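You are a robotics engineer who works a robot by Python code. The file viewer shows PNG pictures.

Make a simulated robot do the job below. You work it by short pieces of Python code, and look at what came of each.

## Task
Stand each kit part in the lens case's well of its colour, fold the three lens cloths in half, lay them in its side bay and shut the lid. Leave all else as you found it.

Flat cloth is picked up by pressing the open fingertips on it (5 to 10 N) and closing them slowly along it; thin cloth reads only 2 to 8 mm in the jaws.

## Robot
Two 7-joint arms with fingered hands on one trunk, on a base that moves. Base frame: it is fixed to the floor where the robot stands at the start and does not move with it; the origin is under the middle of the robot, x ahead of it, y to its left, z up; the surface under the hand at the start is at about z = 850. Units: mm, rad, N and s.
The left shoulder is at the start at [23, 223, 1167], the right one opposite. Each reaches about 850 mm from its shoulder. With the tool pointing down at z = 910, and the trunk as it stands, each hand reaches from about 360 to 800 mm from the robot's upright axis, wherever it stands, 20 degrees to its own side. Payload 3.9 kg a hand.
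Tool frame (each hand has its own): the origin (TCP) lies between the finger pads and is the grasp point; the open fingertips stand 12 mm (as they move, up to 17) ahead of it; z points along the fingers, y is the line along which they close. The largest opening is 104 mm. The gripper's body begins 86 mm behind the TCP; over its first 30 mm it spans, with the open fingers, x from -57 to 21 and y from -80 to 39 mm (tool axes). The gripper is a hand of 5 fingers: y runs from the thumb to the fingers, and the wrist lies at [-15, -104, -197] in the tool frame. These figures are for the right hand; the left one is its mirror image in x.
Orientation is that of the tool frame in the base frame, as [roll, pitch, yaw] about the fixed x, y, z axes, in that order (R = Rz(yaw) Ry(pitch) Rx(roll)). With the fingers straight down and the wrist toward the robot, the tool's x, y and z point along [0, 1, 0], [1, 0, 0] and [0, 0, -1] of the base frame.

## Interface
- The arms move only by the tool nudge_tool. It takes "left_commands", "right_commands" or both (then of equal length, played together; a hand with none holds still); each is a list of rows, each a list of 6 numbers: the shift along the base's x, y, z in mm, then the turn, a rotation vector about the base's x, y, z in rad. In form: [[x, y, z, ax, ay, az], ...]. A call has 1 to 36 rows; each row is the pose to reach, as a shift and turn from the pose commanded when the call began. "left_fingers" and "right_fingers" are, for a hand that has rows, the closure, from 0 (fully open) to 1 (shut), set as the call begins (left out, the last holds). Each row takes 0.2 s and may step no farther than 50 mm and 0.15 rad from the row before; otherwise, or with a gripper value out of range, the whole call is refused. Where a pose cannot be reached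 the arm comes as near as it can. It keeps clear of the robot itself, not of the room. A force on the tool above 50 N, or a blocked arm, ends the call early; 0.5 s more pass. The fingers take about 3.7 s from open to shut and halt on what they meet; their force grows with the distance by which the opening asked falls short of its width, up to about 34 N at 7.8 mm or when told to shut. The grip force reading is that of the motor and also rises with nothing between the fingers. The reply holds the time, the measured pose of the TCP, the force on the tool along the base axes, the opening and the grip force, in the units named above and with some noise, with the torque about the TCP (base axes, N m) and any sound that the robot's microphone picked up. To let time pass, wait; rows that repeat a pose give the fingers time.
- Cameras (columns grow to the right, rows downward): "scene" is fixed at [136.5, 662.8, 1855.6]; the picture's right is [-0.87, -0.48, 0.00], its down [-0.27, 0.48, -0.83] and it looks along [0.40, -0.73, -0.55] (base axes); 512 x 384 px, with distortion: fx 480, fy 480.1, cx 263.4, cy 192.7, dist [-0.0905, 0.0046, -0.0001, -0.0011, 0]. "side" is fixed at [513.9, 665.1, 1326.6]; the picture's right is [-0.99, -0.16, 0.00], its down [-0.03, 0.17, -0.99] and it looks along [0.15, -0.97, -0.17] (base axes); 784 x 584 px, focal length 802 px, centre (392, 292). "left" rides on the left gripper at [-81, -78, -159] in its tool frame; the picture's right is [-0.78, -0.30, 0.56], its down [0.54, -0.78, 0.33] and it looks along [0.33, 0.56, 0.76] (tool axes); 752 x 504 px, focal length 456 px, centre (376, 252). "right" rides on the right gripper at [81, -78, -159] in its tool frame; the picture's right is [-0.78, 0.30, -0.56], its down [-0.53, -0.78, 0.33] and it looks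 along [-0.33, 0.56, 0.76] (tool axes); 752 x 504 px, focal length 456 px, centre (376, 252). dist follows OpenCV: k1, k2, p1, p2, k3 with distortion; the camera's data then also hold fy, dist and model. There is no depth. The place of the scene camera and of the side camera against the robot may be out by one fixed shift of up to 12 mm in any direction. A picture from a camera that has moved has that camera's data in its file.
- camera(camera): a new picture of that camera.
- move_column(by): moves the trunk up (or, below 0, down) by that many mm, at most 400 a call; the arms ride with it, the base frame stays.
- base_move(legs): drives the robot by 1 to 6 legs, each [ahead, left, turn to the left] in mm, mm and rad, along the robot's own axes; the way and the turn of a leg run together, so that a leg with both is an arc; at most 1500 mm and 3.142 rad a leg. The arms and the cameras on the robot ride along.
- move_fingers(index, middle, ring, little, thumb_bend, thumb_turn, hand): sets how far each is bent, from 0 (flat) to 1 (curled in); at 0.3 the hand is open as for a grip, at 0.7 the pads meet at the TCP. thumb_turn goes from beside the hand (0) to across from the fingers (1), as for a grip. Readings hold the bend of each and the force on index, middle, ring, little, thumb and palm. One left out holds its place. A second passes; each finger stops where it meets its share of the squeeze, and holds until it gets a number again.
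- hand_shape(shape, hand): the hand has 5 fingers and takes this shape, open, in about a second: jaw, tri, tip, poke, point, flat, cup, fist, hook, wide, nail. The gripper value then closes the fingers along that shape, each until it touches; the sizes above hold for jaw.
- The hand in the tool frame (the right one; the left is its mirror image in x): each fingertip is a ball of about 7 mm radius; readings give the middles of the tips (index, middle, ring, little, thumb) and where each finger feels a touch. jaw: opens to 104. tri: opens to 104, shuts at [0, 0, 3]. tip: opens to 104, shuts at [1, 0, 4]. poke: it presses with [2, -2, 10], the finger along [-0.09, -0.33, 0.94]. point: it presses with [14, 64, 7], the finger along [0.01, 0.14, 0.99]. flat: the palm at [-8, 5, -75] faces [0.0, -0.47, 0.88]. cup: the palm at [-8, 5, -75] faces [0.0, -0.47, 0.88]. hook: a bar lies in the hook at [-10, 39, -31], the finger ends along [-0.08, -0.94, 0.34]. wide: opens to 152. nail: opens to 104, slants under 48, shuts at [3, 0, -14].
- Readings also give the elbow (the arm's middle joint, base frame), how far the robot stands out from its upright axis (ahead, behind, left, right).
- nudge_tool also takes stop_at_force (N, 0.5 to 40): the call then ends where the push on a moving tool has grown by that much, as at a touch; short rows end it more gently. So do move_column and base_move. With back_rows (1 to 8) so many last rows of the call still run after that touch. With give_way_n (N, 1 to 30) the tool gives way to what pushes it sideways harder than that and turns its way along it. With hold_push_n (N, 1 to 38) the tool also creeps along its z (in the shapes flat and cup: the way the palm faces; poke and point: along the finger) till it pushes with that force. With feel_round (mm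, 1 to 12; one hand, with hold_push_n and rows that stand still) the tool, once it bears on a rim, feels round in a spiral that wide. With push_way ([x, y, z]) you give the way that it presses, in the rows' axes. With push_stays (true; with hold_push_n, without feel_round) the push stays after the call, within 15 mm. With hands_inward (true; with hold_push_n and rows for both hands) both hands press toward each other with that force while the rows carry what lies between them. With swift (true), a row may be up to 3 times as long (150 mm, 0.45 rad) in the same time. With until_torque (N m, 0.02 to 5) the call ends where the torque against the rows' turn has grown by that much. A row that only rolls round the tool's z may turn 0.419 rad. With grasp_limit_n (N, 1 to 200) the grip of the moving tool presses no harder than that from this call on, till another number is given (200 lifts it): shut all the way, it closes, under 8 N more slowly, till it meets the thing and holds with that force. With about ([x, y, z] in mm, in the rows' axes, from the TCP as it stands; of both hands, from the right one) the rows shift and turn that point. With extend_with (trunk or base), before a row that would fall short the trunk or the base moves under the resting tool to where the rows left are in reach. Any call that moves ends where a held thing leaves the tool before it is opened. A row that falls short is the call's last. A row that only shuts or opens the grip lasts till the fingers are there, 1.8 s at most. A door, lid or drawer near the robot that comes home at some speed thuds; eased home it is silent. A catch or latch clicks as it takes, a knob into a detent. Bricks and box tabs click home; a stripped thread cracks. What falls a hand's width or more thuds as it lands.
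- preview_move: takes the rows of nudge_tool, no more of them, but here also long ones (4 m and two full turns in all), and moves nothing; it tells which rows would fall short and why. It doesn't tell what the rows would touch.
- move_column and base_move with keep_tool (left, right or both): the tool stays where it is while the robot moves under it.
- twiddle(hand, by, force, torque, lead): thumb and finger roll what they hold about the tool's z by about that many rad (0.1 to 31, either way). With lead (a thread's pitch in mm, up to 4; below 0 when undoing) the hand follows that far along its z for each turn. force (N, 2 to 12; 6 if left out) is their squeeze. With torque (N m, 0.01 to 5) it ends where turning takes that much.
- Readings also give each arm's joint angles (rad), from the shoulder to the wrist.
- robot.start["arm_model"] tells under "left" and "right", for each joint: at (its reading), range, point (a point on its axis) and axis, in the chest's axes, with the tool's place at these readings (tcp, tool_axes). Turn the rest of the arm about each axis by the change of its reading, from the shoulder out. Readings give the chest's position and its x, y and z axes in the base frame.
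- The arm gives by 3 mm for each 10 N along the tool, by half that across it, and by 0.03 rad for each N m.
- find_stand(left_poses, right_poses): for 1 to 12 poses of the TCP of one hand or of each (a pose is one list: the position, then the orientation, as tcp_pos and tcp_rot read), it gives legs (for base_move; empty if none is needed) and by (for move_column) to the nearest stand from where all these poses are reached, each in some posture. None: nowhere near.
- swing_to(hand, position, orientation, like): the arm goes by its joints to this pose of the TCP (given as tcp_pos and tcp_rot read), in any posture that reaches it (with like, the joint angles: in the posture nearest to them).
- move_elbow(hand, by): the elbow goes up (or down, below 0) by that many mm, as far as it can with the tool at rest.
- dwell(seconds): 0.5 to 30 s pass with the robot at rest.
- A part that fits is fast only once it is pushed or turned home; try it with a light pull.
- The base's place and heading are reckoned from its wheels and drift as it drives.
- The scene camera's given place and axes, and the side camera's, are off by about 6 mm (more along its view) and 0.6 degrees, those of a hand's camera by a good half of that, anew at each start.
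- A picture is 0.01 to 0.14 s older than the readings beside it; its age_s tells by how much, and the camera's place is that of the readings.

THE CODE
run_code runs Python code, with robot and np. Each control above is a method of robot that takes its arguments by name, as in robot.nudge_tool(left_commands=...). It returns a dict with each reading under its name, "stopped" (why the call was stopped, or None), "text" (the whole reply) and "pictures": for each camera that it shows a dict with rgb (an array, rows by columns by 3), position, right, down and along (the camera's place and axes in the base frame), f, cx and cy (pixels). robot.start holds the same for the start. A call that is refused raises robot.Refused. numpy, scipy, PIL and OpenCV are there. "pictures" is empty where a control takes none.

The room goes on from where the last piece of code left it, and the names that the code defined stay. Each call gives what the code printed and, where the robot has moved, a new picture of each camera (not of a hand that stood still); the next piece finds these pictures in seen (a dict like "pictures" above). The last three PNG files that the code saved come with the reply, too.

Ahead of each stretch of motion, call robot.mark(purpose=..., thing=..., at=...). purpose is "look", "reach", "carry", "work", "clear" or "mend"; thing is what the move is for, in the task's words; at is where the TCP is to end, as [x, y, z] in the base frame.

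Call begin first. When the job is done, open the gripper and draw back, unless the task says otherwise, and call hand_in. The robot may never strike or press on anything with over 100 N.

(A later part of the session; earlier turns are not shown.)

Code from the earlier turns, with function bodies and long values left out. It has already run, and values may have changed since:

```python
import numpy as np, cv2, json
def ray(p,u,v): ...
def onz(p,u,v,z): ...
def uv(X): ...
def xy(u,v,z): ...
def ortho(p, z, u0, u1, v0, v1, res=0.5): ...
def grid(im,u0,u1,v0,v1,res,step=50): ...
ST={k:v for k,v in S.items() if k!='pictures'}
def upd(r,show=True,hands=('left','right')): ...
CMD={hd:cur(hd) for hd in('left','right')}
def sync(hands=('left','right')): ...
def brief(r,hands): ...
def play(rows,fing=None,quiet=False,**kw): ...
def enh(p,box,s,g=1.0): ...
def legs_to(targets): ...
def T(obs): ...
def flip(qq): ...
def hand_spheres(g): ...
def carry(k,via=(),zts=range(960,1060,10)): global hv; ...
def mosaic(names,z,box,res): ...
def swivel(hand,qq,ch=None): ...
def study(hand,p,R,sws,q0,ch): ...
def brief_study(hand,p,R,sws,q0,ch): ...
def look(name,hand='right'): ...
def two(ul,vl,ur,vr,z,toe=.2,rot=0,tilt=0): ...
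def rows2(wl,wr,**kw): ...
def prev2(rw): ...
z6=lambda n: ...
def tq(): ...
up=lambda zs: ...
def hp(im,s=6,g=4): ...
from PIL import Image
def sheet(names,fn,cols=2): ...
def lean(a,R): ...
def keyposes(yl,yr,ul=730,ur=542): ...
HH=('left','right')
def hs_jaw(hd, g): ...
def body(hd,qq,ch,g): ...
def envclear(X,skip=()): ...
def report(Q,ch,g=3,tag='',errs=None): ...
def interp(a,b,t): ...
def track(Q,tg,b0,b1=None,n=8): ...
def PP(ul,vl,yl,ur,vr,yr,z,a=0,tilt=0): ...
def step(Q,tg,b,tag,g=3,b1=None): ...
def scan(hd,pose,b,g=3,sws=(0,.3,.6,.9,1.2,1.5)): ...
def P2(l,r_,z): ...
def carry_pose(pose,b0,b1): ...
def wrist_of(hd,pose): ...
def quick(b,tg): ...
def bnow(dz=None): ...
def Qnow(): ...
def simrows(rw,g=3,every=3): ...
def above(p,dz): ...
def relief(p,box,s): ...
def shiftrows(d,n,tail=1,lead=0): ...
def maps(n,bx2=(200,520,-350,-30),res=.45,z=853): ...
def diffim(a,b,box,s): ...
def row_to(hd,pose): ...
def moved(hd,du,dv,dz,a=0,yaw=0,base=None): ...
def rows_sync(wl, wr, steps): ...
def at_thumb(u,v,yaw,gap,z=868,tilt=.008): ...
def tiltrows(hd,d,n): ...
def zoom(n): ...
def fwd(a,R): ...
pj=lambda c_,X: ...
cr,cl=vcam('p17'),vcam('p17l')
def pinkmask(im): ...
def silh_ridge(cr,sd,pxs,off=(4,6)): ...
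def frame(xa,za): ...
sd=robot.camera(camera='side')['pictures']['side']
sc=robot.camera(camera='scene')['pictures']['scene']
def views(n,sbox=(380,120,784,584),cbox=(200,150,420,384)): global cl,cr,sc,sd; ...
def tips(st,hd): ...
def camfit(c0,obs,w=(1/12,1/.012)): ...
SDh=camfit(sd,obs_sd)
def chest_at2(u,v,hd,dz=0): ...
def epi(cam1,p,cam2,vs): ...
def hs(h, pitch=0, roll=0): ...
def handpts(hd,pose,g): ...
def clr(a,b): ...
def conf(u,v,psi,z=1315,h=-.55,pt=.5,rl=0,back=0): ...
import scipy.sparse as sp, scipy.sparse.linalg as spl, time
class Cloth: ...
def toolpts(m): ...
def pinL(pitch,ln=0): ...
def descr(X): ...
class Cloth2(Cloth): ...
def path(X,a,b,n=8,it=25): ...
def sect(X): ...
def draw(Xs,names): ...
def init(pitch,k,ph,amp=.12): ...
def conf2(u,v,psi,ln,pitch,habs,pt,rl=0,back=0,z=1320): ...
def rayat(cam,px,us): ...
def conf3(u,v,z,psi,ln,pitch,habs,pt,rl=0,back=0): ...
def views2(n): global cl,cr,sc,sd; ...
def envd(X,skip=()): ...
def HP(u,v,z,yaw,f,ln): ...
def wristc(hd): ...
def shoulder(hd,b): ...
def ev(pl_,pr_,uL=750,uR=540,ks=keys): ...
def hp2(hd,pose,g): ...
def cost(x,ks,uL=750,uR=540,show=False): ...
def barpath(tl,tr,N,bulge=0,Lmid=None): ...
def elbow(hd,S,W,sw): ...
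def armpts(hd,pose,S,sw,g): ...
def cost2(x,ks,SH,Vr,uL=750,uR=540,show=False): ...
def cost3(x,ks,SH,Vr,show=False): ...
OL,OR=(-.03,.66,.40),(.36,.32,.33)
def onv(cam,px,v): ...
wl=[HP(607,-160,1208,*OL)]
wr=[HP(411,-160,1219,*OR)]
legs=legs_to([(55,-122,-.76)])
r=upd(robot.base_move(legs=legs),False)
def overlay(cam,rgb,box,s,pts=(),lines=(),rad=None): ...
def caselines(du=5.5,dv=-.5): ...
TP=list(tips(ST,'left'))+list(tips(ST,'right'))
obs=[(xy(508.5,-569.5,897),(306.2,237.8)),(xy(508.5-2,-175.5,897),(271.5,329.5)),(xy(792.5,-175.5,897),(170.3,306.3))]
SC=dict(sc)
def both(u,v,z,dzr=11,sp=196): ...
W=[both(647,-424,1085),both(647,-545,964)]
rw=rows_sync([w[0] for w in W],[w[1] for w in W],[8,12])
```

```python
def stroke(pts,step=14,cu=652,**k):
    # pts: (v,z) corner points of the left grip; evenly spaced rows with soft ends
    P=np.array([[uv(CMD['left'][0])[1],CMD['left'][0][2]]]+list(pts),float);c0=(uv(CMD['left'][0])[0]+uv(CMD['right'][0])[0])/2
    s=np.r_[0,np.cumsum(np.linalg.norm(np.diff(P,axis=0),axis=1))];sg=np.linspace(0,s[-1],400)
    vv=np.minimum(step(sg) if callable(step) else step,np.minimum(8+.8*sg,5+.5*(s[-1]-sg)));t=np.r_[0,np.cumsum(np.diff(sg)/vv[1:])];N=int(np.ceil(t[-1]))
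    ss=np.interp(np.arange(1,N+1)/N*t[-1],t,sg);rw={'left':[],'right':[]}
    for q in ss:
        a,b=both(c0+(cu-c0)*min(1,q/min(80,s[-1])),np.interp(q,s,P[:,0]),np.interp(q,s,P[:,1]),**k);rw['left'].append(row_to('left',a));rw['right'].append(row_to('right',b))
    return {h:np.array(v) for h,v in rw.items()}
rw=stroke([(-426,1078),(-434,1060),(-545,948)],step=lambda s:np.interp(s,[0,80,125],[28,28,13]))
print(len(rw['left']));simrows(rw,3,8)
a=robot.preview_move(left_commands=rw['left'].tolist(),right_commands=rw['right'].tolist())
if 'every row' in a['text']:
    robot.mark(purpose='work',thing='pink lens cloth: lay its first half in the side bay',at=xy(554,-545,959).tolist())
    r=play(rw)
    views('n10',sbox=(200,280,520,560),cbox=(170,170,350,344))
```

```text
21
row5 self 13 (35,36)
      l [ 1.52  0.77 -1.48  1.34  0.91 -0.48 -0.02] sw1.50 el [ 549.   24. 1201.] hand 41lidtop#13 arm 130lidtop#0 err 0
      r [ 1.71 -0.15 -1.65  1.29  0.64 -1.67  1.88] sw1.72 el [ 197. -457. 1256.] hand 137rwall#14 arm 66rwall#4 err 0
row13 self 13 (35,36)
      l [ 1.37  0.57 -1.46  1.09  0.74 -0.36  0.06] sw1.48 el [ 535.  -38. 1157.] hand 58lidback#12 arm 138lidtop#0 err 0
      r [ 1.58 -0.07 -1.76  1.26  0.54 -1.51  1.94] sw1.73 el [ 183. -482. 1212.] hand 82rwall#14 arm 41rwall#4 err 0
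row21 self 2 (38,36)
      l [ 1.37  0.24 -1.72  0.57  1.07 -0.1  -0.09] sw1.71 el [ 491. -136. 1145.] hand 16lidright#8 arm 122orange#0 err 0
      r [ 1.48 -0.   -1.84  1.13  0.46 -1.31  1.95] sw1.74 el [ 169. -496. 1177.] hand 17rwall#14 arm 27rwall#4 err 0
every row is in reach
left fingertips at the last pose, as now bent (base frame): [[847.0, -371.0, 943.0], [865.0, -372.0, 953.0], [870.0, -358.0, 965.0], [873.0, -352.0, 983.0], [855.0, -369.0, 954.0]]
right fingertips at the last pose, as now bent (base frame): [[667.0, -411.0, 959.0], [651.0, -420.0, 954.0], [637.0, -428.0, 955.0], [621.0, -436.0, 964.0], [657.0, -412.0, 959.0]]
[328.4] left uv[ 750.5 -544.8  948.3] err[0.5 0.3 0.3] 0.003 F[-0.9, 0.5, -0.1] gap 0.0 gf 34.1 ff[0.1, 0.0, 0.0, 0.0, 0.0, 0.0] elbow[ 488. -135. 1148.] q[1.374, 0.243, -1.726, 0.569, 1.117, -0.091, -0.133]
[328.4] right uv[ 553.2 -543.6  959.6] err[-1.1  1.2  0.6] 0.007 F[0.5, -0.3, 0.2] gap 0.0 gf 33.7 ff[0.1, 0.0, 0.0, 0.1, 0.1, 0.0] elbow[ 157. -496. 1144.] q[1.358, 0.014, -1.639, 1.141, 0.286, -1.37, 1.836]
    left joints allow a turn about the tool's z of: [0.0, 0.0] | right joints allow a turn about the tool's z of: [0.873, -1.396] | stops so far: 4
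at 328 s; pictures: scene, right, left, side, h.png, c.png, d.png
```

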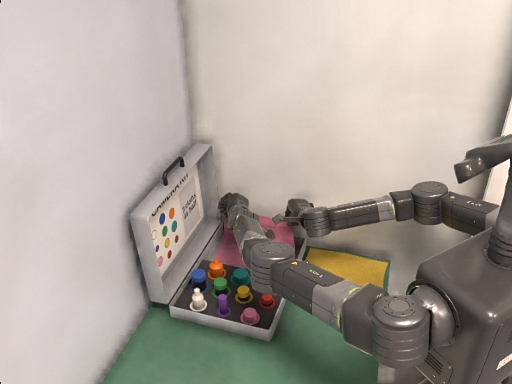

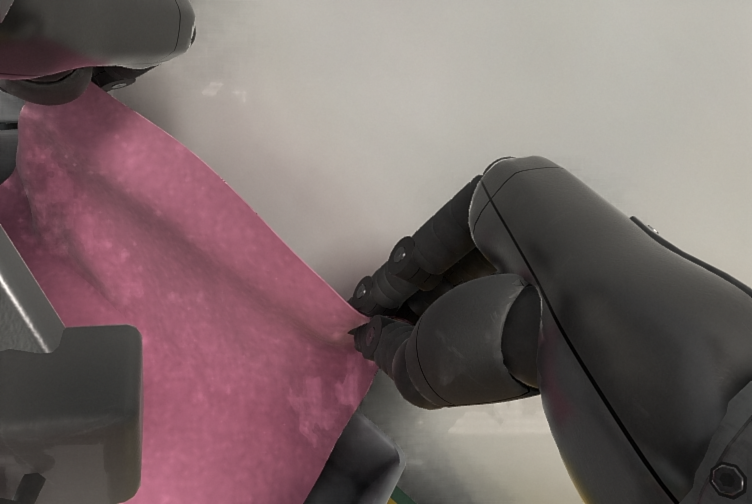

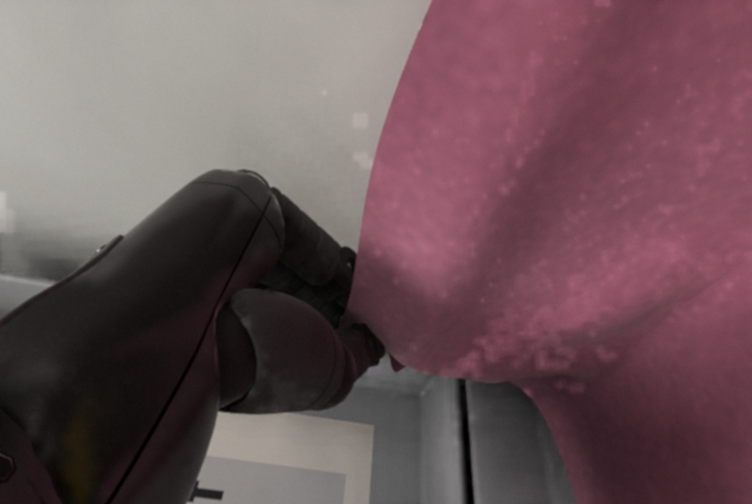

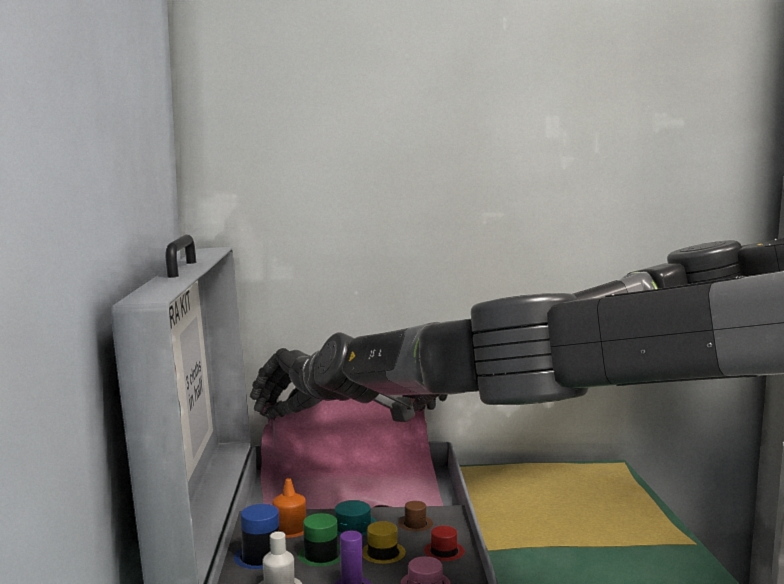

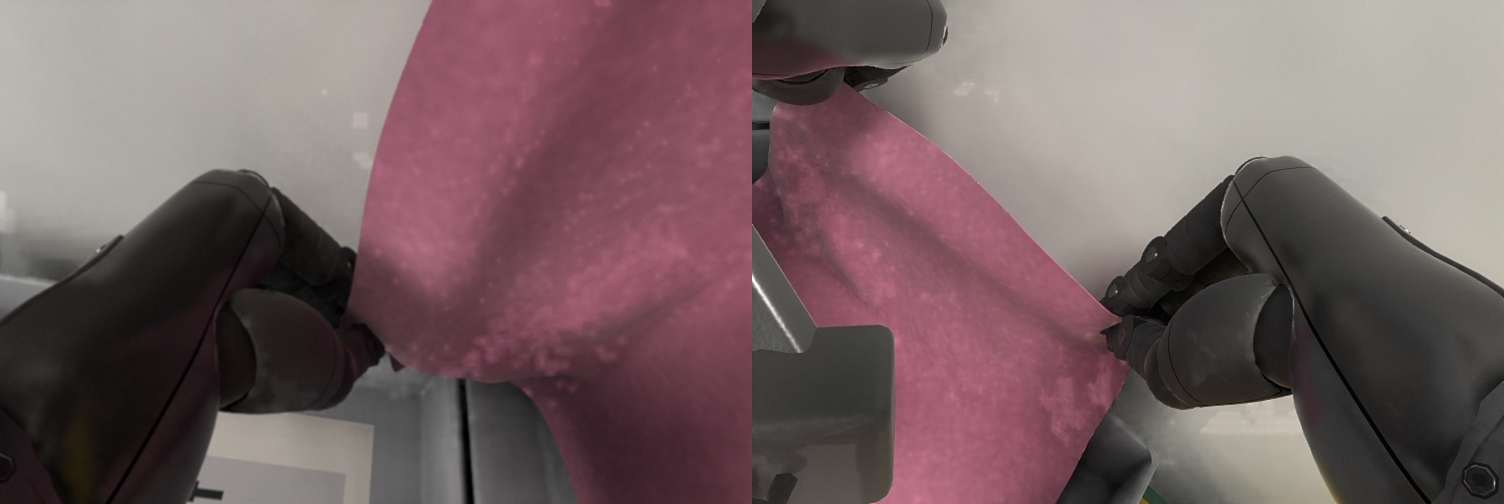

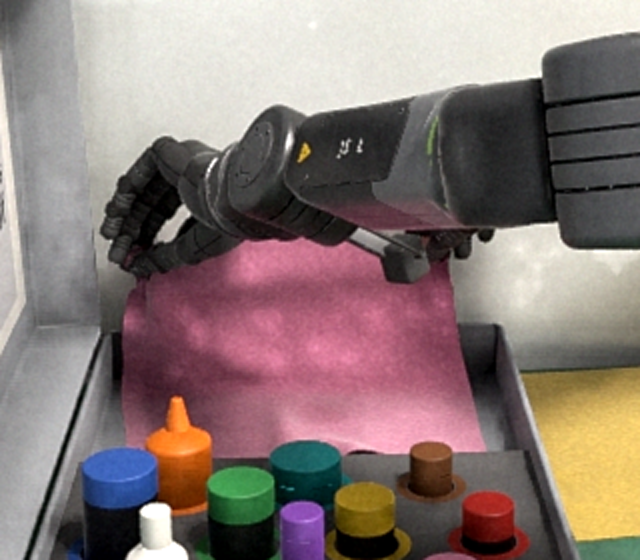

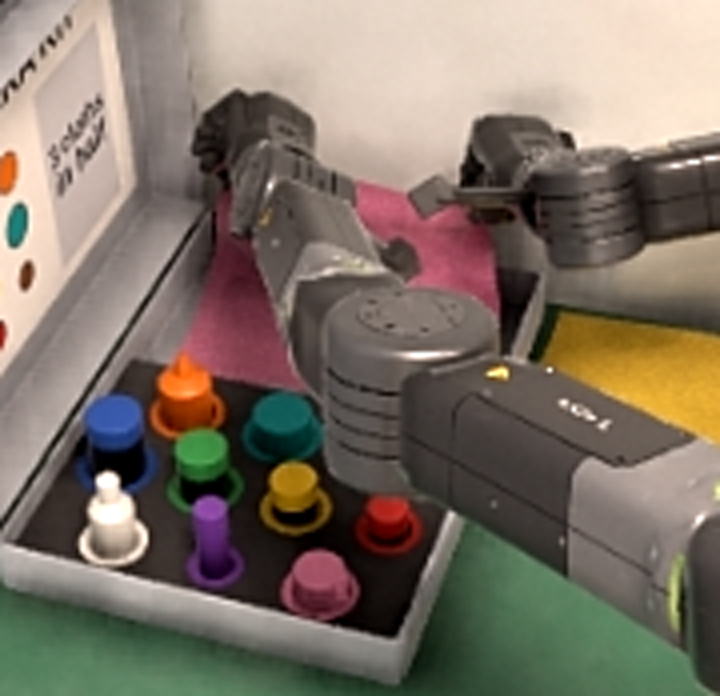

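```python
def shiftcam(c,d): c=dict(c);c['position']=np.array(c['position'])+d;return c
SDb=shiftcam(SDh,xy(-4,0,0));SCb=shiftcam(SC,xy(-4,0,0));SCb['cx']=sc['cx']+6.5;SCb['cy']=sc['cy']+2.1
def onu(cam,px,u):
    o,d=ray(cam,*px);t=(u-uv(o)[0])/uv(d)[0];return o+d*t
for px in((410,371),(460,378),(520,385),(545,420),(565,460),(578,503)):
    print(px,[(uv(onu(cl,px,u)).round().tolist(),pj(SDb,onu(cl,px,u))[0].round().tolist()) for u in(758,768,778)])
print('scene last',uv(onz(SCb,216.3,259.6,860)).round(),uv(onz(SCb,224,235,865)).round())
print('side last',uv(onz(SDb,262.5,507,860)).round(),uv(onz(SDb,442,505,860)).round(),[uv(onz(SDb,381,505.5,z)).round() for z in(862,868,874)])
for px in((372,378),(350,415),(330,455),(305,503)):
    print(px,[(uv(onu(cr,px,u)).round().tolist(),pj(SDb,onu(cr,px,u))[0].round().tolist()) for u in(528,538,548)])
Image.fromarray(enh(sd,(240,390,480,530),5)).save('a.png')
```

```text
(410, 371) [([758.0, -534.0, 934.0], [271.0, 429.0]), ([768.0, -540.0, 931.0], [264.0, 430.0]), ([778.0, -546.0, 927.0], [257.0, 431.0])]
(460, 378) [([758.0, -535.0, 912.0], [271.0, 444.0]), ([768.0, -541.0, 907.0], [265.0, 446.0]), ([778.0, -547.0, 902.0], [258.0, 448.0])]
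(520, 385) [([758.0, -538.0, 883.0], [272.0, 463.0]), ([768.0, -544.0, 877.0], [266.0, 465.0]), ([778.0, -549.0, 870.0], [259.0, 468.0])]
(545, 420) [([758.0, -524.0, 874.0], [271.0, 473.0]), ([768.0, -529.0, 867.0], [265.0, 476.0]), ([778.0, -534.0, 860.0], [258.0, 480.0])]
(565, 460) [([758.0, -508.0, 868.0], [271.0, 481.0]), ([768.0, -512.0, 861.0], [264.0, 485.0]), ([778.0, -516.0, 854.0], [257.0, 489.0])]
(578, 503) [([758.0, -493.0, 867.0], [270.0, 487.0]), ([768.0, -496.0, 859.0], [263.0, 491.0]), ([778.0, -499.0, 852.0], [256.0, 496.0])]
scene last [ 758. -427.  860.] [ 777. -545.  865.]
side last [ 763. -447.  860.] [ 530. -437.  860.] [array([ 609., -436.,  862.]), array([ 610., -424.,  868.]), array([ 610., -411.,  874.])]
(372, 378) [([528.0, -792.0, 714.0], [419.0, 493.0]), ([538.0, -598.0, 894.0], [424.0, 436.0]), ([548.0, -403.0, 1073.0], [431.0, 353.0])]
(350, 415) [([528.0, -670.0, 779.0], [426.0, 488.0]), ([538.0, -535.0, 927.0], [428.0, 430.0]), ([548.0, -400.0, 1075.0], [432.0, 353.0])]
(330, 455) [([528.0, -578.0, 843.0], [432.0, 473.0]), ([538.0, -488.0, 960.0], [432.0, 419.0]), ([548.0, -398.0, 1076.0], [432.0, 352.0])]
(305, 503) [([528.0, -522.0, 880.0], [436.0, 465.0]), ([538.0, -459.0, 979.0], [434.0, 412.0]), ([548.0, -397.0, 1077.0], [432.0, 351.0])]
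at 328 s; pictures: a.png
```

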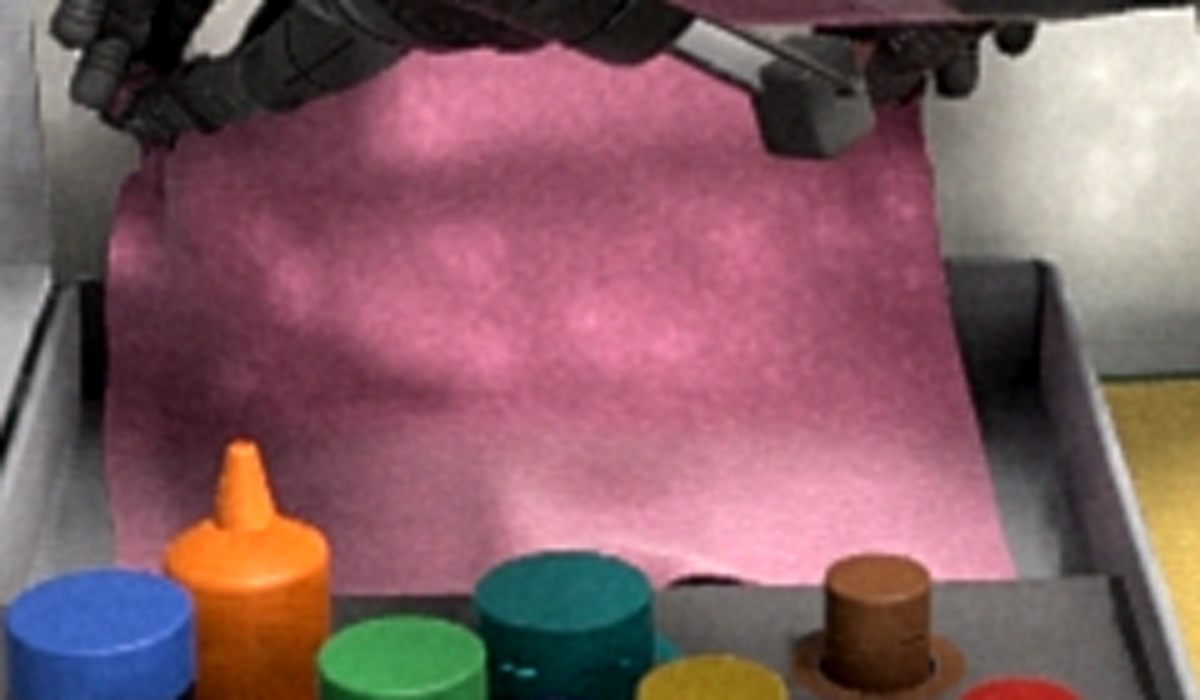

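```python
rw=stroke([(-505,940),(-470,922),(-446,901)],step=12,dzr=5)
print(len(rw['left']));simrows(rw,3,4)
for v,z,g in((-446,901,3),(-440,901,20),(-425,905,36),(-412,915,40),(-405,935,40),(-405,960,40)):
    a,b=both(652,v,z,dzr=5);A,B_=handpts('left',a,g),handpts('right',b,g);print(v,z,g,envclear(A),envclear(B_),clr(A,B_))
```

```text
11
row3 self 6 (38,36)
      l [ 1.26  0.38 -1.44  0.79  0.73 -0.2  -0.01] sw1.45 el [ 508.  -90. 1121.] hand 38lidlow#16 arm 103purple#1 err 0
      r [ 1.33 -0.03 -1.65  1.14  0.27 -1.41  1.87] sw1.50 el [ 168. -483. 1135.] hand 47near#8 arm 40rwall#4 err 0
row7 self 8 (38,36)
      l [ 1.16  0.5  -1.32  0.96  0.58 -0.23  0.04] sw1.37 el [ 515.  -46. 1099.] hand 28lidlow#4 arm 72purple#0 err 0
      r [ 1.29 -0.1  -1.68  1.14  0.24 -1.47  1.92] sw1.48 el [ 178. -463. 1123.] hand 32near#8 arm 57cab#5 err 0
row11 self 7 (38,36)
      l [ 1.07  0.57 -1.25  1.03  0.51 -0.22  0.05] sw1.34 el [ 514.  -20. 1082.] hand 13lidlow#8 arm 46purple#0 err 0
      r [ 1.25 -0.16 -1.7   1.1   0.21 -1.49  1.96] sw1.46 el [ 185. -444. 1109.] hand 11near#12 arm 71cab#5 err 0
every row is in reach
left fingertips at the last pose, as now bent (base frame): [[826.0, -275.0, 896.0], [844.0, -276.0, 906.0], [848.0, -261.0, 918.0], [851.0, -256.0, 936.0], [833.0, -272.0, 907.0]]
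right fingertips at the last pose, as now bent (base frame): [[646.0, -314.0, 906.0], [629.0, -324.0, 901.0], [616.0, -331.0, 902.0], [600.0, -339.0, 911.0], [635.0, -316.0, 906.0]]
-446 901 3 13lidlow#8 11near#12 (np.float64(11.365258465469552), np.int64(35), np.int64(36))
-440 901 20 8orange#19 16near#12 (np.float64(11.365258465469523), np.int64(35), np.int64(36))
-425 905 36 -4orange#19 12foam#16 (np.float64(11.365258465469523), np.int64(35), np.int64(36))
-412 915 40 -8orange#18 20foam#16 (np.float64(11.365258465469509), np.int64(35), np.int64(36))
-405 935 40 4orange#18 28brown#16 (np.float64(11.365258465469509), np.int64(35), np.int64(36))
-405 960 40 20orange#17 49brown#16 (np.float64(11.365258465469509), np.int64(35), np.int64(36))
at 328 s; pictures: scene, side
```

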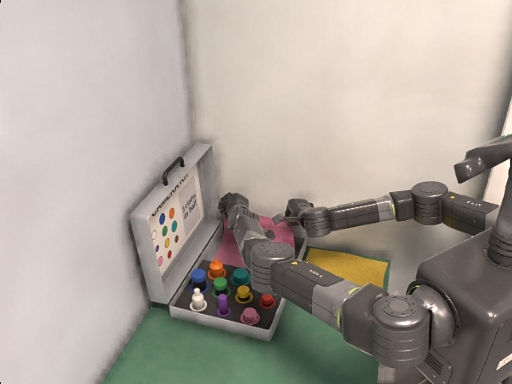

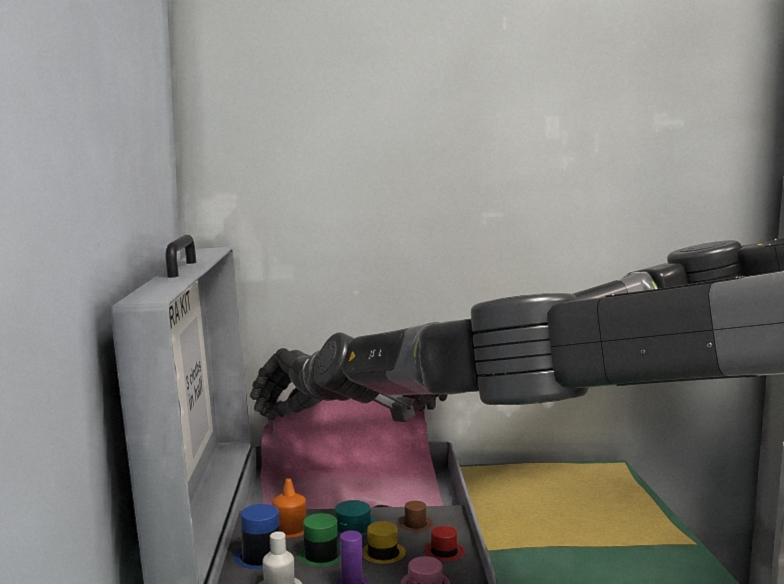

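```python
robot.mark(purpose='work',thing='pink lens cloth: fold it in half',at=xy(554,-446,906).tolist())
r=play(rw)
views('n11',sbox=(200,280,520,560),cbox=(170,170,350,344))
```

```text
[331.1] left uv[ 749.4 -444.7  901.8] err[-0.9  1.1  0.8] 0.003 F[-0.8, 0.6, -0.8] gap 0.0 gf 33.7 ff[0.0, 0.0, 0.0, 0.0, 0.1, 0.0] elbow[ 511.  -17. 1083.] q[1.068, 0.571, -1.25, 1.037, 0.511, -0.22, 0.051]
[331.1] right uv[ 552.8 -444.7  906.4] err[-1.4  1.   0.4] 0.005 F[0.2, -0.5, 0.4] gap 0.0 gf 33.6 ff[0.0, 0.0, 0.0, 0.0, 0.1, 0.0] elbow[ 175. -441. 1092.] q[1.182, -0.148, -1.609, 1.115, 0.11, -1.506, 1.899]
    left joints allow a turn about the tool's z of: [0.0, -1.047] | right joints allow a turn about the tool's z of: [0.524, -1.745] | stops so far: 4
at 331 s; pictures: scene, right, left, side, h.png, c.png, d.png
```

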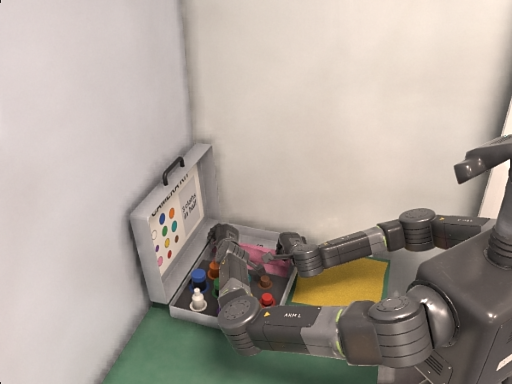

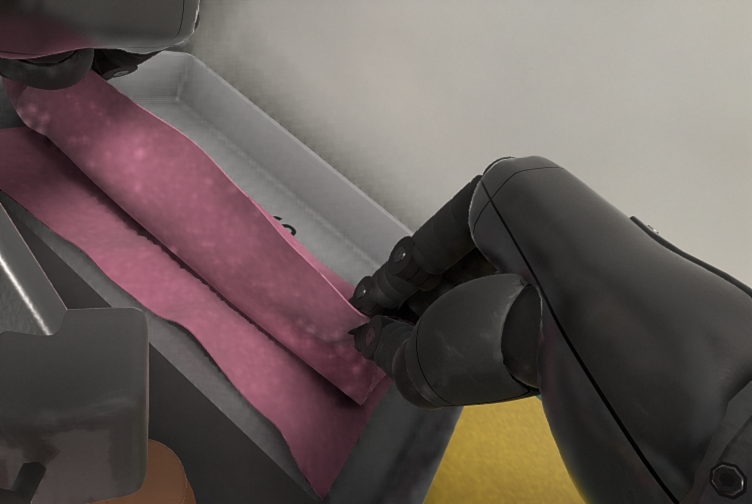

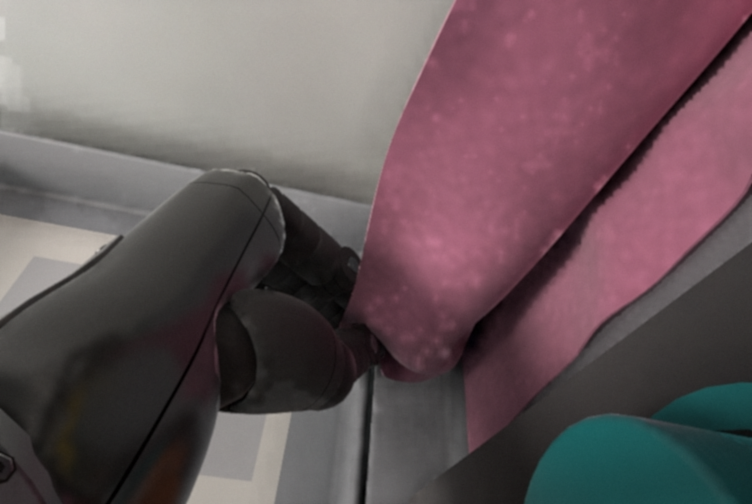

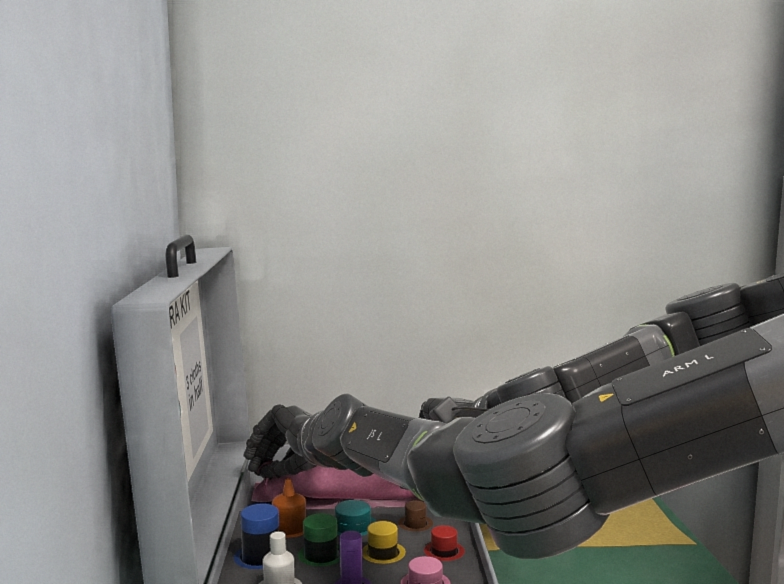

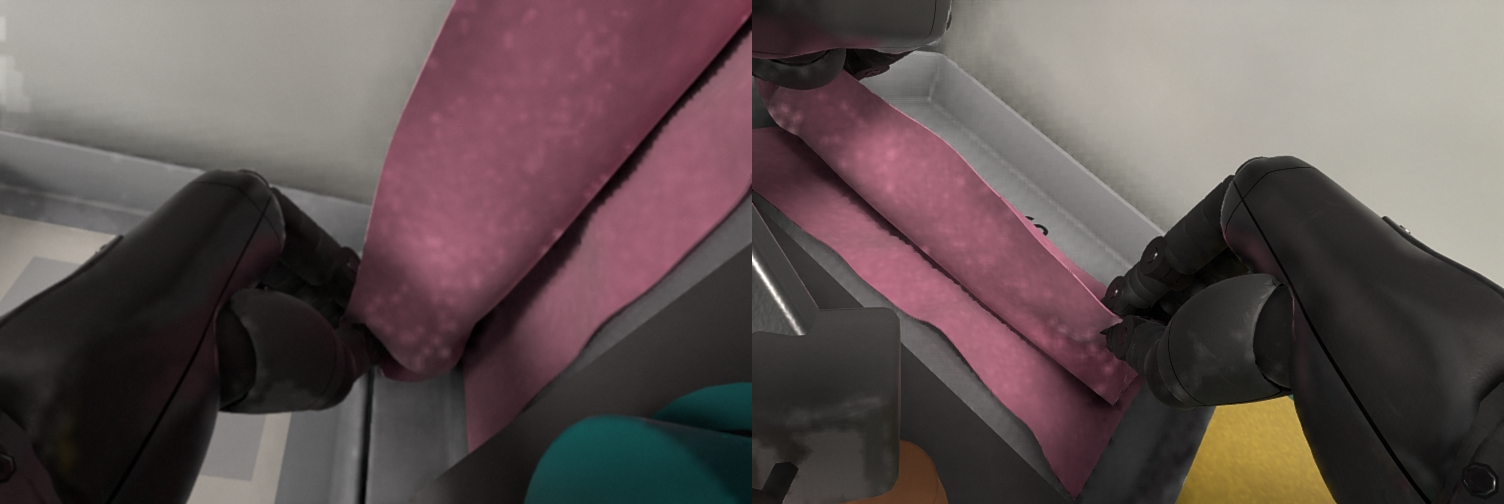

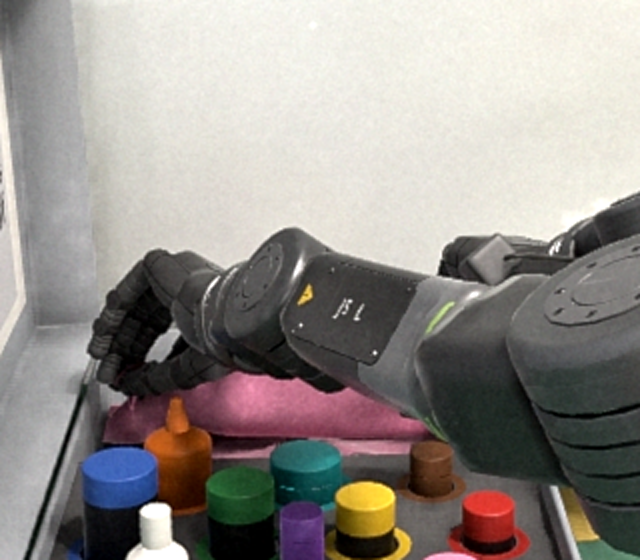

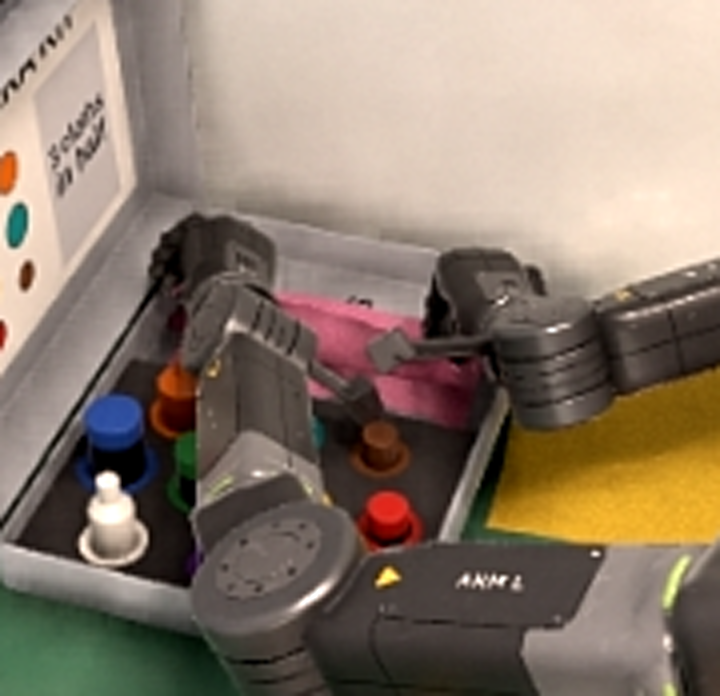

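```python
for nm,pxs,z in(('edge',((0,192),(60,238),(120,290),(185,328),(240,390),(280,435),(321,499)),860),('foam',((25,235),(150,343),(318,500)),878),('hang',((50,138),(150,225),(250,320),(362,404)),866),('fold',((270,212),(300,243),(350,280)),866),('side',((360,440),(390,380)),860),('farwall',((180,100),(410,285)),858),('rim',((190,54),(410,232)),897)):
    print(nm,[uv(onz(cr,*p,z))[:2].round().tolist() for p in pxs])
print('L edge',[uv(onz(cl,*p,860))[:2].round().tolist() for p in((750,195),(620,312),(560,378),(500,432),(470,452),(465,370))],'hang',[uv(onz(cl,*p,868))[:2].round().tolist() for p in((740,25),(600,195),(475,320),(400,380))])
bx=(490,800,-590,-370)
a=grid(ortho(cr,862,*bx,.4),*bx,.4);b_=grid(ortho(SCb|{'rgb':sc['rgb']},864,*bx,.4),*bx,.4)
Image.fromarray(np.hstack([a,b_])).save('m1.png')
```

```text
edge [[721.0, -411.0], [687.0, -414.0], [649.0, -415.0], [618.0, -423.0], [581.0, -419.0], [555.0, -416.0], [527.0, -407.0]]
foam [[678.0, -392.0], [613.0, -395.0], [530.0, -394.0]]
hang [[747.0, -449.0], [673.0, -450.0], [602.0, -446.0], [536.0, -453.0]]
fold [[653.0, -525.0], [624.0, -520.0], [586.0, -524.0]]
side [[527.0, -442.0], [531.0, -485.0]]
farwall [[784.0, -574.0], [556.0, -578.0]]
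rim [[783.0, -568.0], [578.0, -566.0]]
L edge [[630.0, -414.0], [669.0, -413.0], [699.0, -409.0], [738.0, -407.0], [763.0, -408.0], [762.0, -443.0]] hang [[609.0, -440.0], [655.0, -439.0], [732.0, -449.0], [834.0, -471.0]]
at 331 s; pictures: m1.png
```

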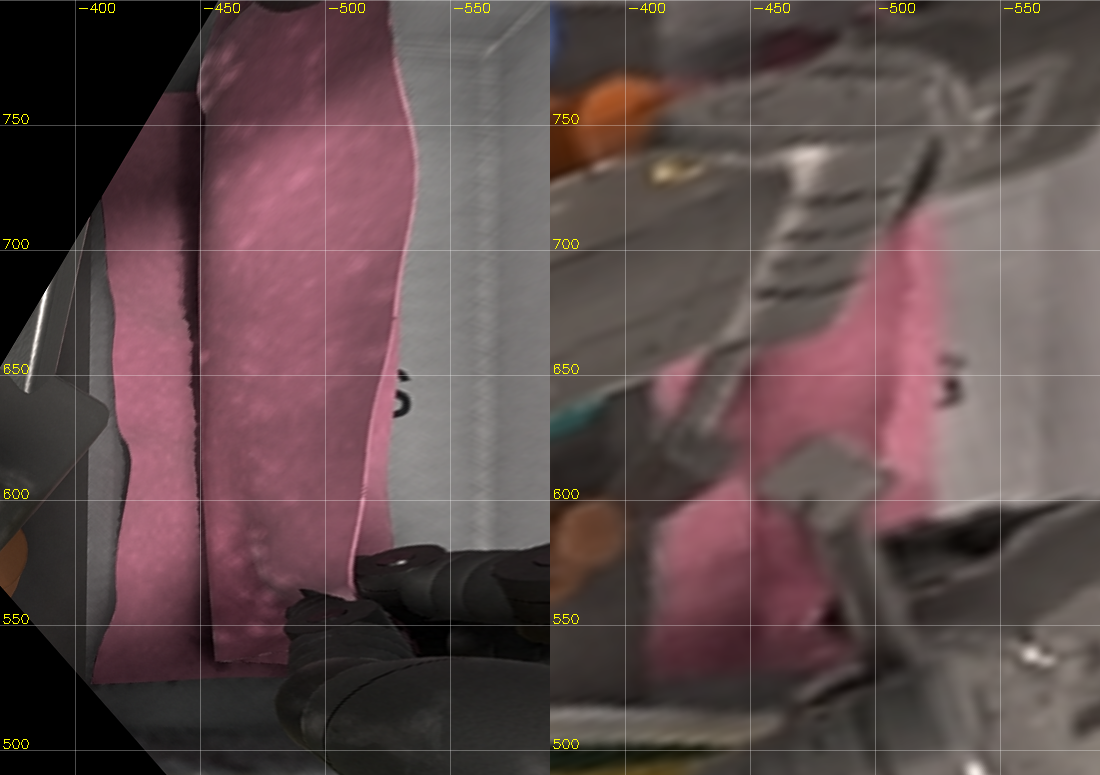

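```python
def ev2(ol,or_,pts,cu=652,dzr=5,sp=196):
    o=[]
    for v,z,g in pts:
        A,B_=handpts('left',HP(cu+sp/2,v,z,*ol),g),handpts('right',HP(cu-sp/2,v,z+dzr,*or_),g);o.append(f"{envclear(A)} {envclear(B_)} s{clr(A,B_)[0]:.0f}")
    print(ol,or_,cu,' | '.join(o))
pts=((-478,897,3),(-445,898,16),(-428,904,20),(-420,925,20))
for ol,or_ in(((-.03,.66,.4),(.36,.32,.33)),((-.03,.66,.25),(.36,.32,.18)),((-.03,.55,.3),(.36,.22,.22)),((-.2,.55,.3),(.36,.22,.3)),((-.2,.66,.25),(.36,.22,.25)),((-.1,.5,.25),(.4,.15,.25))):
    ev2(ol,or_,pts,cu=650,dzr=2)
```

```text
(-0.03, 0.66, 0.4) (0.36, 0.32, 0.33) 650 8brown#36 4near#12 s11 | 10brown#36 8near#12 s11 | -1orange#19 15near#12 s11 | 5orange#18 32foam#16 s11
(-0.03, 0.66, 0.25) (0.36, 0.32, 0.18) 650 12lidlow#8 1near#12 s11 | 13lidlow#8 5near#12 s11 | 9orange#19 11near#12 s11 | 12orange#18 31near#12 s11
(-0.03, 0.55, 0.3) (0.36, 0.22, 0.22) 650 9lidlow#8 5near#12 s11 | 11lidlow#8 9near#12 s11 | 6orange#19 15near#12 s11 | 11orange#18 33near#8 s11
(-0.2, 0.55, 0.3) (0.36, 0.22, 0.3) 650 11lidlow#8 6near#12 s18 | 13lidlow#8 11near#12 s18 | 10orange#19 16foam#16 s18 | 15orange#18 33foam#16 s18
(-0.2, 0.66, 0.25) (0.36, 0.22, 0.25) 650 13lidlow#8 5near#12 s5 | 15lidlow#8 10near#12 s5 | 12orange#19 16near#12 s5 | 15orange#18 33foam#16 s5
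(-0.1, 0.5, 0.25) (0.4, 0.15, 0.25) 650 9lidlow#8 9near#12 s10 | 10lidlow#8 13near#12 s10 | 12orange#19 17foam#16 s10 | 16orange#18 34foam#16 s10
at 331 s; pictures: none, as the robot has not moved
```

```python
OL2,OR2=(-.15,.55,.28),(.36,.2,.28)
def kpath(K,step=13,v0=8,v1=5):
    # K: rows of (cu,v,z,dzr,blend[,sp]); first row = where the hands are now
    K=np.array([list(k)+[196]*(6-len(k)) for k in K],float);s=np.r_[0,np.cumsum(np.linalg.norm(np.diff(K[:,:3],axis=0),axis=1))];sg=np.linspace(0,s[-1],400)
    vv=np.minimum(step(sg) if callable(step) else step,np.minimum(v0+.8*sg,v1+.5*(s[-1]-sg)));t=np.r_[0,np.cumsum(np.diff(sg)/vv[1:])];N=int(np.ceil(t[-1]))
    rw={'left':[],'right':[]}
    for q in np.interp(np.arange(1,N+1)/N*t[-1],t,sg):
        cu,v,z,dzr,b,sp=[np.interp(q,s,K[:,i]) for i in range(6)]
        rw['left'].append(row_to('left',HP(cu+sp/2,v,z,*(np.array(OL)*(1-b)+np.array(OL2)*b))));rw['right'].append(row_to('right',HP(cu-sp/2,v,z+dzr,*(np.array(OR)*(1-b)+np.array(OR2)*b))))
    return {h:np.array(x) for h,x in rw.items()}
rw=kpath([(652,-446,901,5,0),(652,-522,978,8,0),(652,-534,978,8,0),(652,-546,960,8,0),(652,-544,953,8,0),(652,-528,950,8,0),(650,-476,899,4,1)],step=lambda s:np.interp(s,[0,90,120,170,200],[18,18,10,10,12]))
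print(len(rw['left']));simrows(rw,3,5)
a=robot.preview_move(left_commands=rw['left'].tolist(),right_commands=rw['right'].tolist())
if 'every row' in a['text']:
    robot.mark(purpose='mend',thing='pink lens cloth: even out the two halves',at=xy(552,-476,903).tolist())
    r=play(rw)
    views2('n12')
    a=grid(ortho(cr,862,*bx,.4),*bx,.4);b_=grid(ortho(SCb|{'rgb':sc['rgb']},864,*bx,.4),*bx,.4)
    Image.fromarray(np.hstack([a,b_])).save('m1.png')
```

```text
20
row5 self 9 (38,36)
      l [ 1.26  0.44 -1.39  0.89  0.71 -0.26 -0.02] sw1.41 el [ 516.  -72. 1123.] hand 50lidlow#16 arm 111purple#1 err 0
      r [ 1.29 -0.04 -1.53  1.18  0.19 -1.48  1.79] sw1.37 el [ 166. -479. 1124.] hand 59rwall#14 arm 43cab#5 err 0
row10 self 3 (38,36)
      l [ 1.35  0.25 -1.57  0.6   1.08 -0.16 -0.24] sw1.56 el [ 493. -130. 1143.] hand 17lidright#8 arm 130orange#0 err 0
      r [ 1.31  0.02 -1.52  1.14  0.21 -1.39  1.75] sw1.38 el [ 156. -494. 1130.] hand 17rwall#14 arm 29rwall#4 err 0
row15 self 5 (38,36)
      l [ 1.33  0.36 -1.6   0.72  1.22 -0.18 -0.38] sw1.60 el [ 509.  -98. 1138.] hand 34lidlow#16 arm 111purple#0 err 0
      r [ 1.26 -0.05 -1.54  1.11  0.21 -1.43  1.77] sw1.36 el [ 167. -473. 1116.] hand 42near#8 arm 46cab#5 err 0
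row20 self 6 (38,36)
      l [ 1.27  0.41 -1.47  0.72  1.63 -0.34 -0.96] sw1.49 el [ 512.  -81. 1123.] hand 11lidlow#8 arm 89purple#0 err 0
      r [ 1.21 -0.16 -1.55  0.99  0.23 -1.46  1.76] sw1.33 el [ 183. -441. 1102.] hand 10near#12 arm 71cab#5 err 0
every row is in reach
left fingertips at the last pose, as now bent (base frame): [[829.0, -303.0, 894.0], [848.0, -308.0, 901.0], [855.0, -297.0, 915.0], [861.0, -294.0, 933.0], [838.0, -303.0, 904.0]]
right fingertips at the last pose, as now bent (base frame): [[650.0, -344.0, 902.0], [633.0, -353.0, 899.0], [619.0, -360.0, 901.0], [604.0, -368.0, 912.0], [640.0, -345.0, 903.0]]
[335.6] left uv[ 747.6 -475.3  899.1] err[-0.5  0.6  0.1] 0.002 F[-1.7, -0.2, -0.4] gap 0.0 gf 34.1 ff[0.0, 0.1, 0.0, 0.0, 0.1, 0.1] elbow[ 513.  -81. 1138.] q[1.323, 0.421, -1.637, 0.735, 1.773, -0.278, -0.962]
[335.6] right uv[ 551.1 -474.6  903.1] err[-1.2  1.1  0.1] 0.005 F[1.1, 0.1, 0.3] gap 0.0 gf 34.0 ff[0.0, 0.0, 0.0, 0.1, 0.0, 0.2] elbow[ 179. -441. 1101.] q[1.206, -0.155, -1.546, 1.005, 0.216, -1.473, 1.759]
    left joints allow a turn about the tool's z of: [0.349, 0.0] | right joints allow a turn about the tool's z of: [0.349, -1.396] | stops so far: 4
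at 336 s; pictures: scene, right, left, side, m1.png
```

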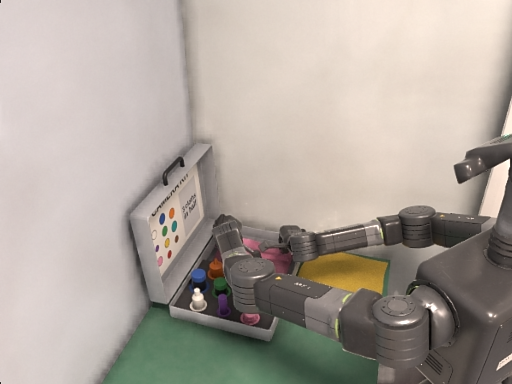

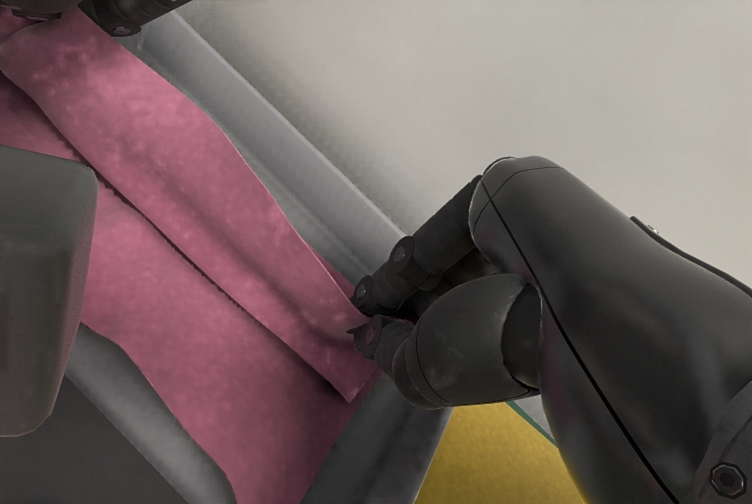

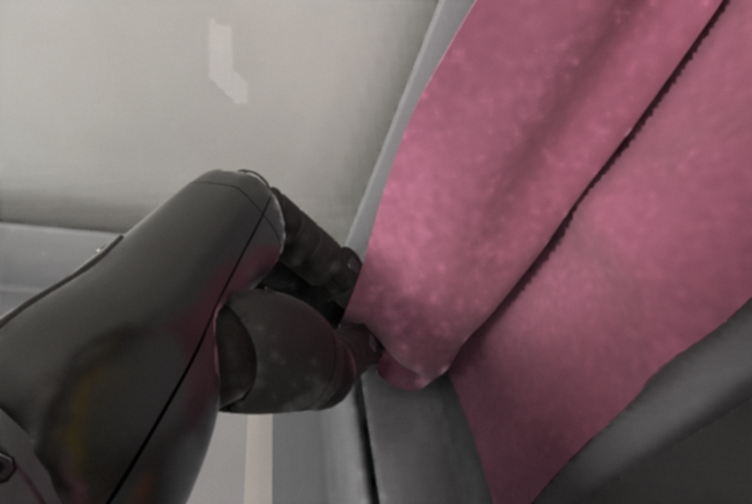

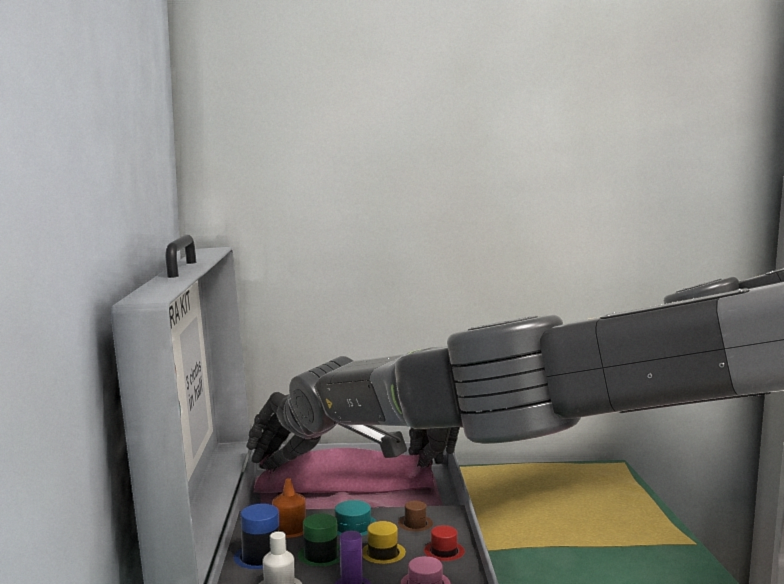

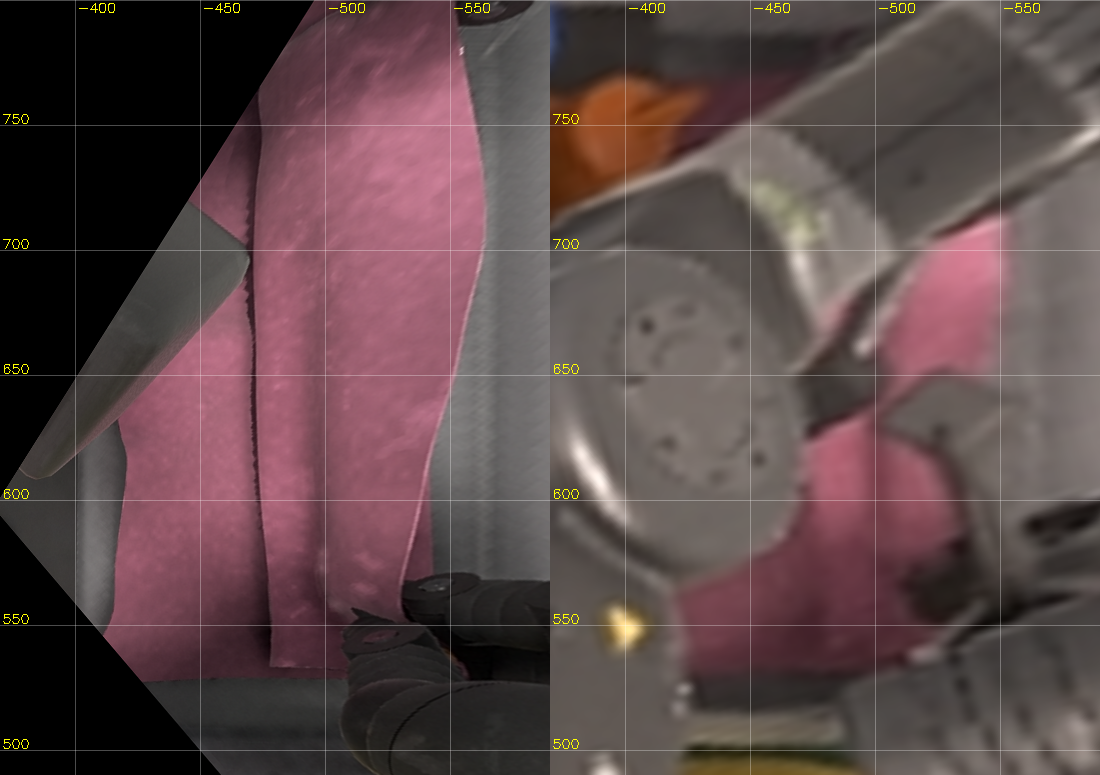

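```python
def strip(Lb,hz,lead,ang,flap=22,drag=4.,mu=.4,T=.6,vh=0):
    # chain lying on the floor from x=0, rising to a pinch; x = toward the foam
    h=4.;g=9810.;EI=g*Lb**3;n0=12;nv=int(round((hz+12)/h));nf=int(round(flap/h));n=n0+nv+nf+1
    X=np.zeros((n,2));X[:n0+1,0]=np.arange(n0+1)*h;X[n0:,0]=n0*h;X[n0:,1]=np.arange(n-n0)*h;Vv=np.zeros_like(X)
    ip=n0+nv;dt=4e-5*2;ks=3e7/1;tg=np.array([np.sin(ang),np.cos(ang)]);P0=X[ip].copy();P1=np.array([n0*h+(nv*h-hz)+3+lead,hz]);out=[]
    N1=int(.5/dt);N2=int(T/dt)
    for k in range(N1+N2):
        d=X[1:]-X[:-1];l=np.hypot(d[:,0],d[:,1])[:,None];f=ks*(1-h/l)*d;A=np.zeros_like(X);A[:-1]+=f;A[1:]-=f
        c=(X[2:]-2*X[1:-1]+X[:-2])*EI/h**4;A[2:]-=c;A[1:-1]+=2*c;A[:-2]-=c;A[:,1]-=g
        A-=Vv*(40 if k<N1 else drag);Vv+=A*dt
        con=(X[:,1]<=0)&(Vv[:,1]<0);dv=np.where(con,-Vv[:,1],0);Vv[:,1]+=dv;Vv[:,0]-=np.clip(Vv[:,0],-mu*dv,mu*dv)
        X+=Vv*dt;X[0]=(0,0);Vv[0]=0
        if k<N1:
            t=min(1,k/N1*2.5);P=P0+(P1-P0)*t;tt=np.array([np.sin(ang*t),np.cos(ang*t)]);X[ip]=P;X[ip+1]=P+tt*h;Vv[ip]=0;Vv[ip+1]=0
        elif k==N1: out.append(X.copy());Vv[:,0]+=vh*X[:,1]/hz
        elif (k-N1)%int(.06/dt)==0: out.append(X.copy())
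    return out
ims=[];t=time.time()
for Lb in(11,16):
    row=[]
    for hz,lead,ang in((37,-4,.1),(37,3,.2),(37,3,-.2),(22,0,.1)):
        o=strip(Lb,hz,lead,ang,T=.37);im=np.full((230,380,3),255,np.uint8)
        for i,X in enumerate(o): cv2.polylines(im,[np.c_[X[:,0]*3+5,215-X[:,1]*3].astype(np.int32)],False,(0,0,255) if i==0 else (255,0,0) if i==len(o)-1 else (170,170,170),1,cv2.LINE_AA)
        cv2.putText(im,f'Lb{Lb} h{hz} lead{lead} a{ang}',(5,15),0,.5,(0,0,0),1);row.append(im)
    ims.append(np.hstack(row))
Image.fromarray(np.vstack(ims)).save('a.png');print(time.time()-t)
```

```text
3.2116968631744385
at 336 s; pictures: a.png
```

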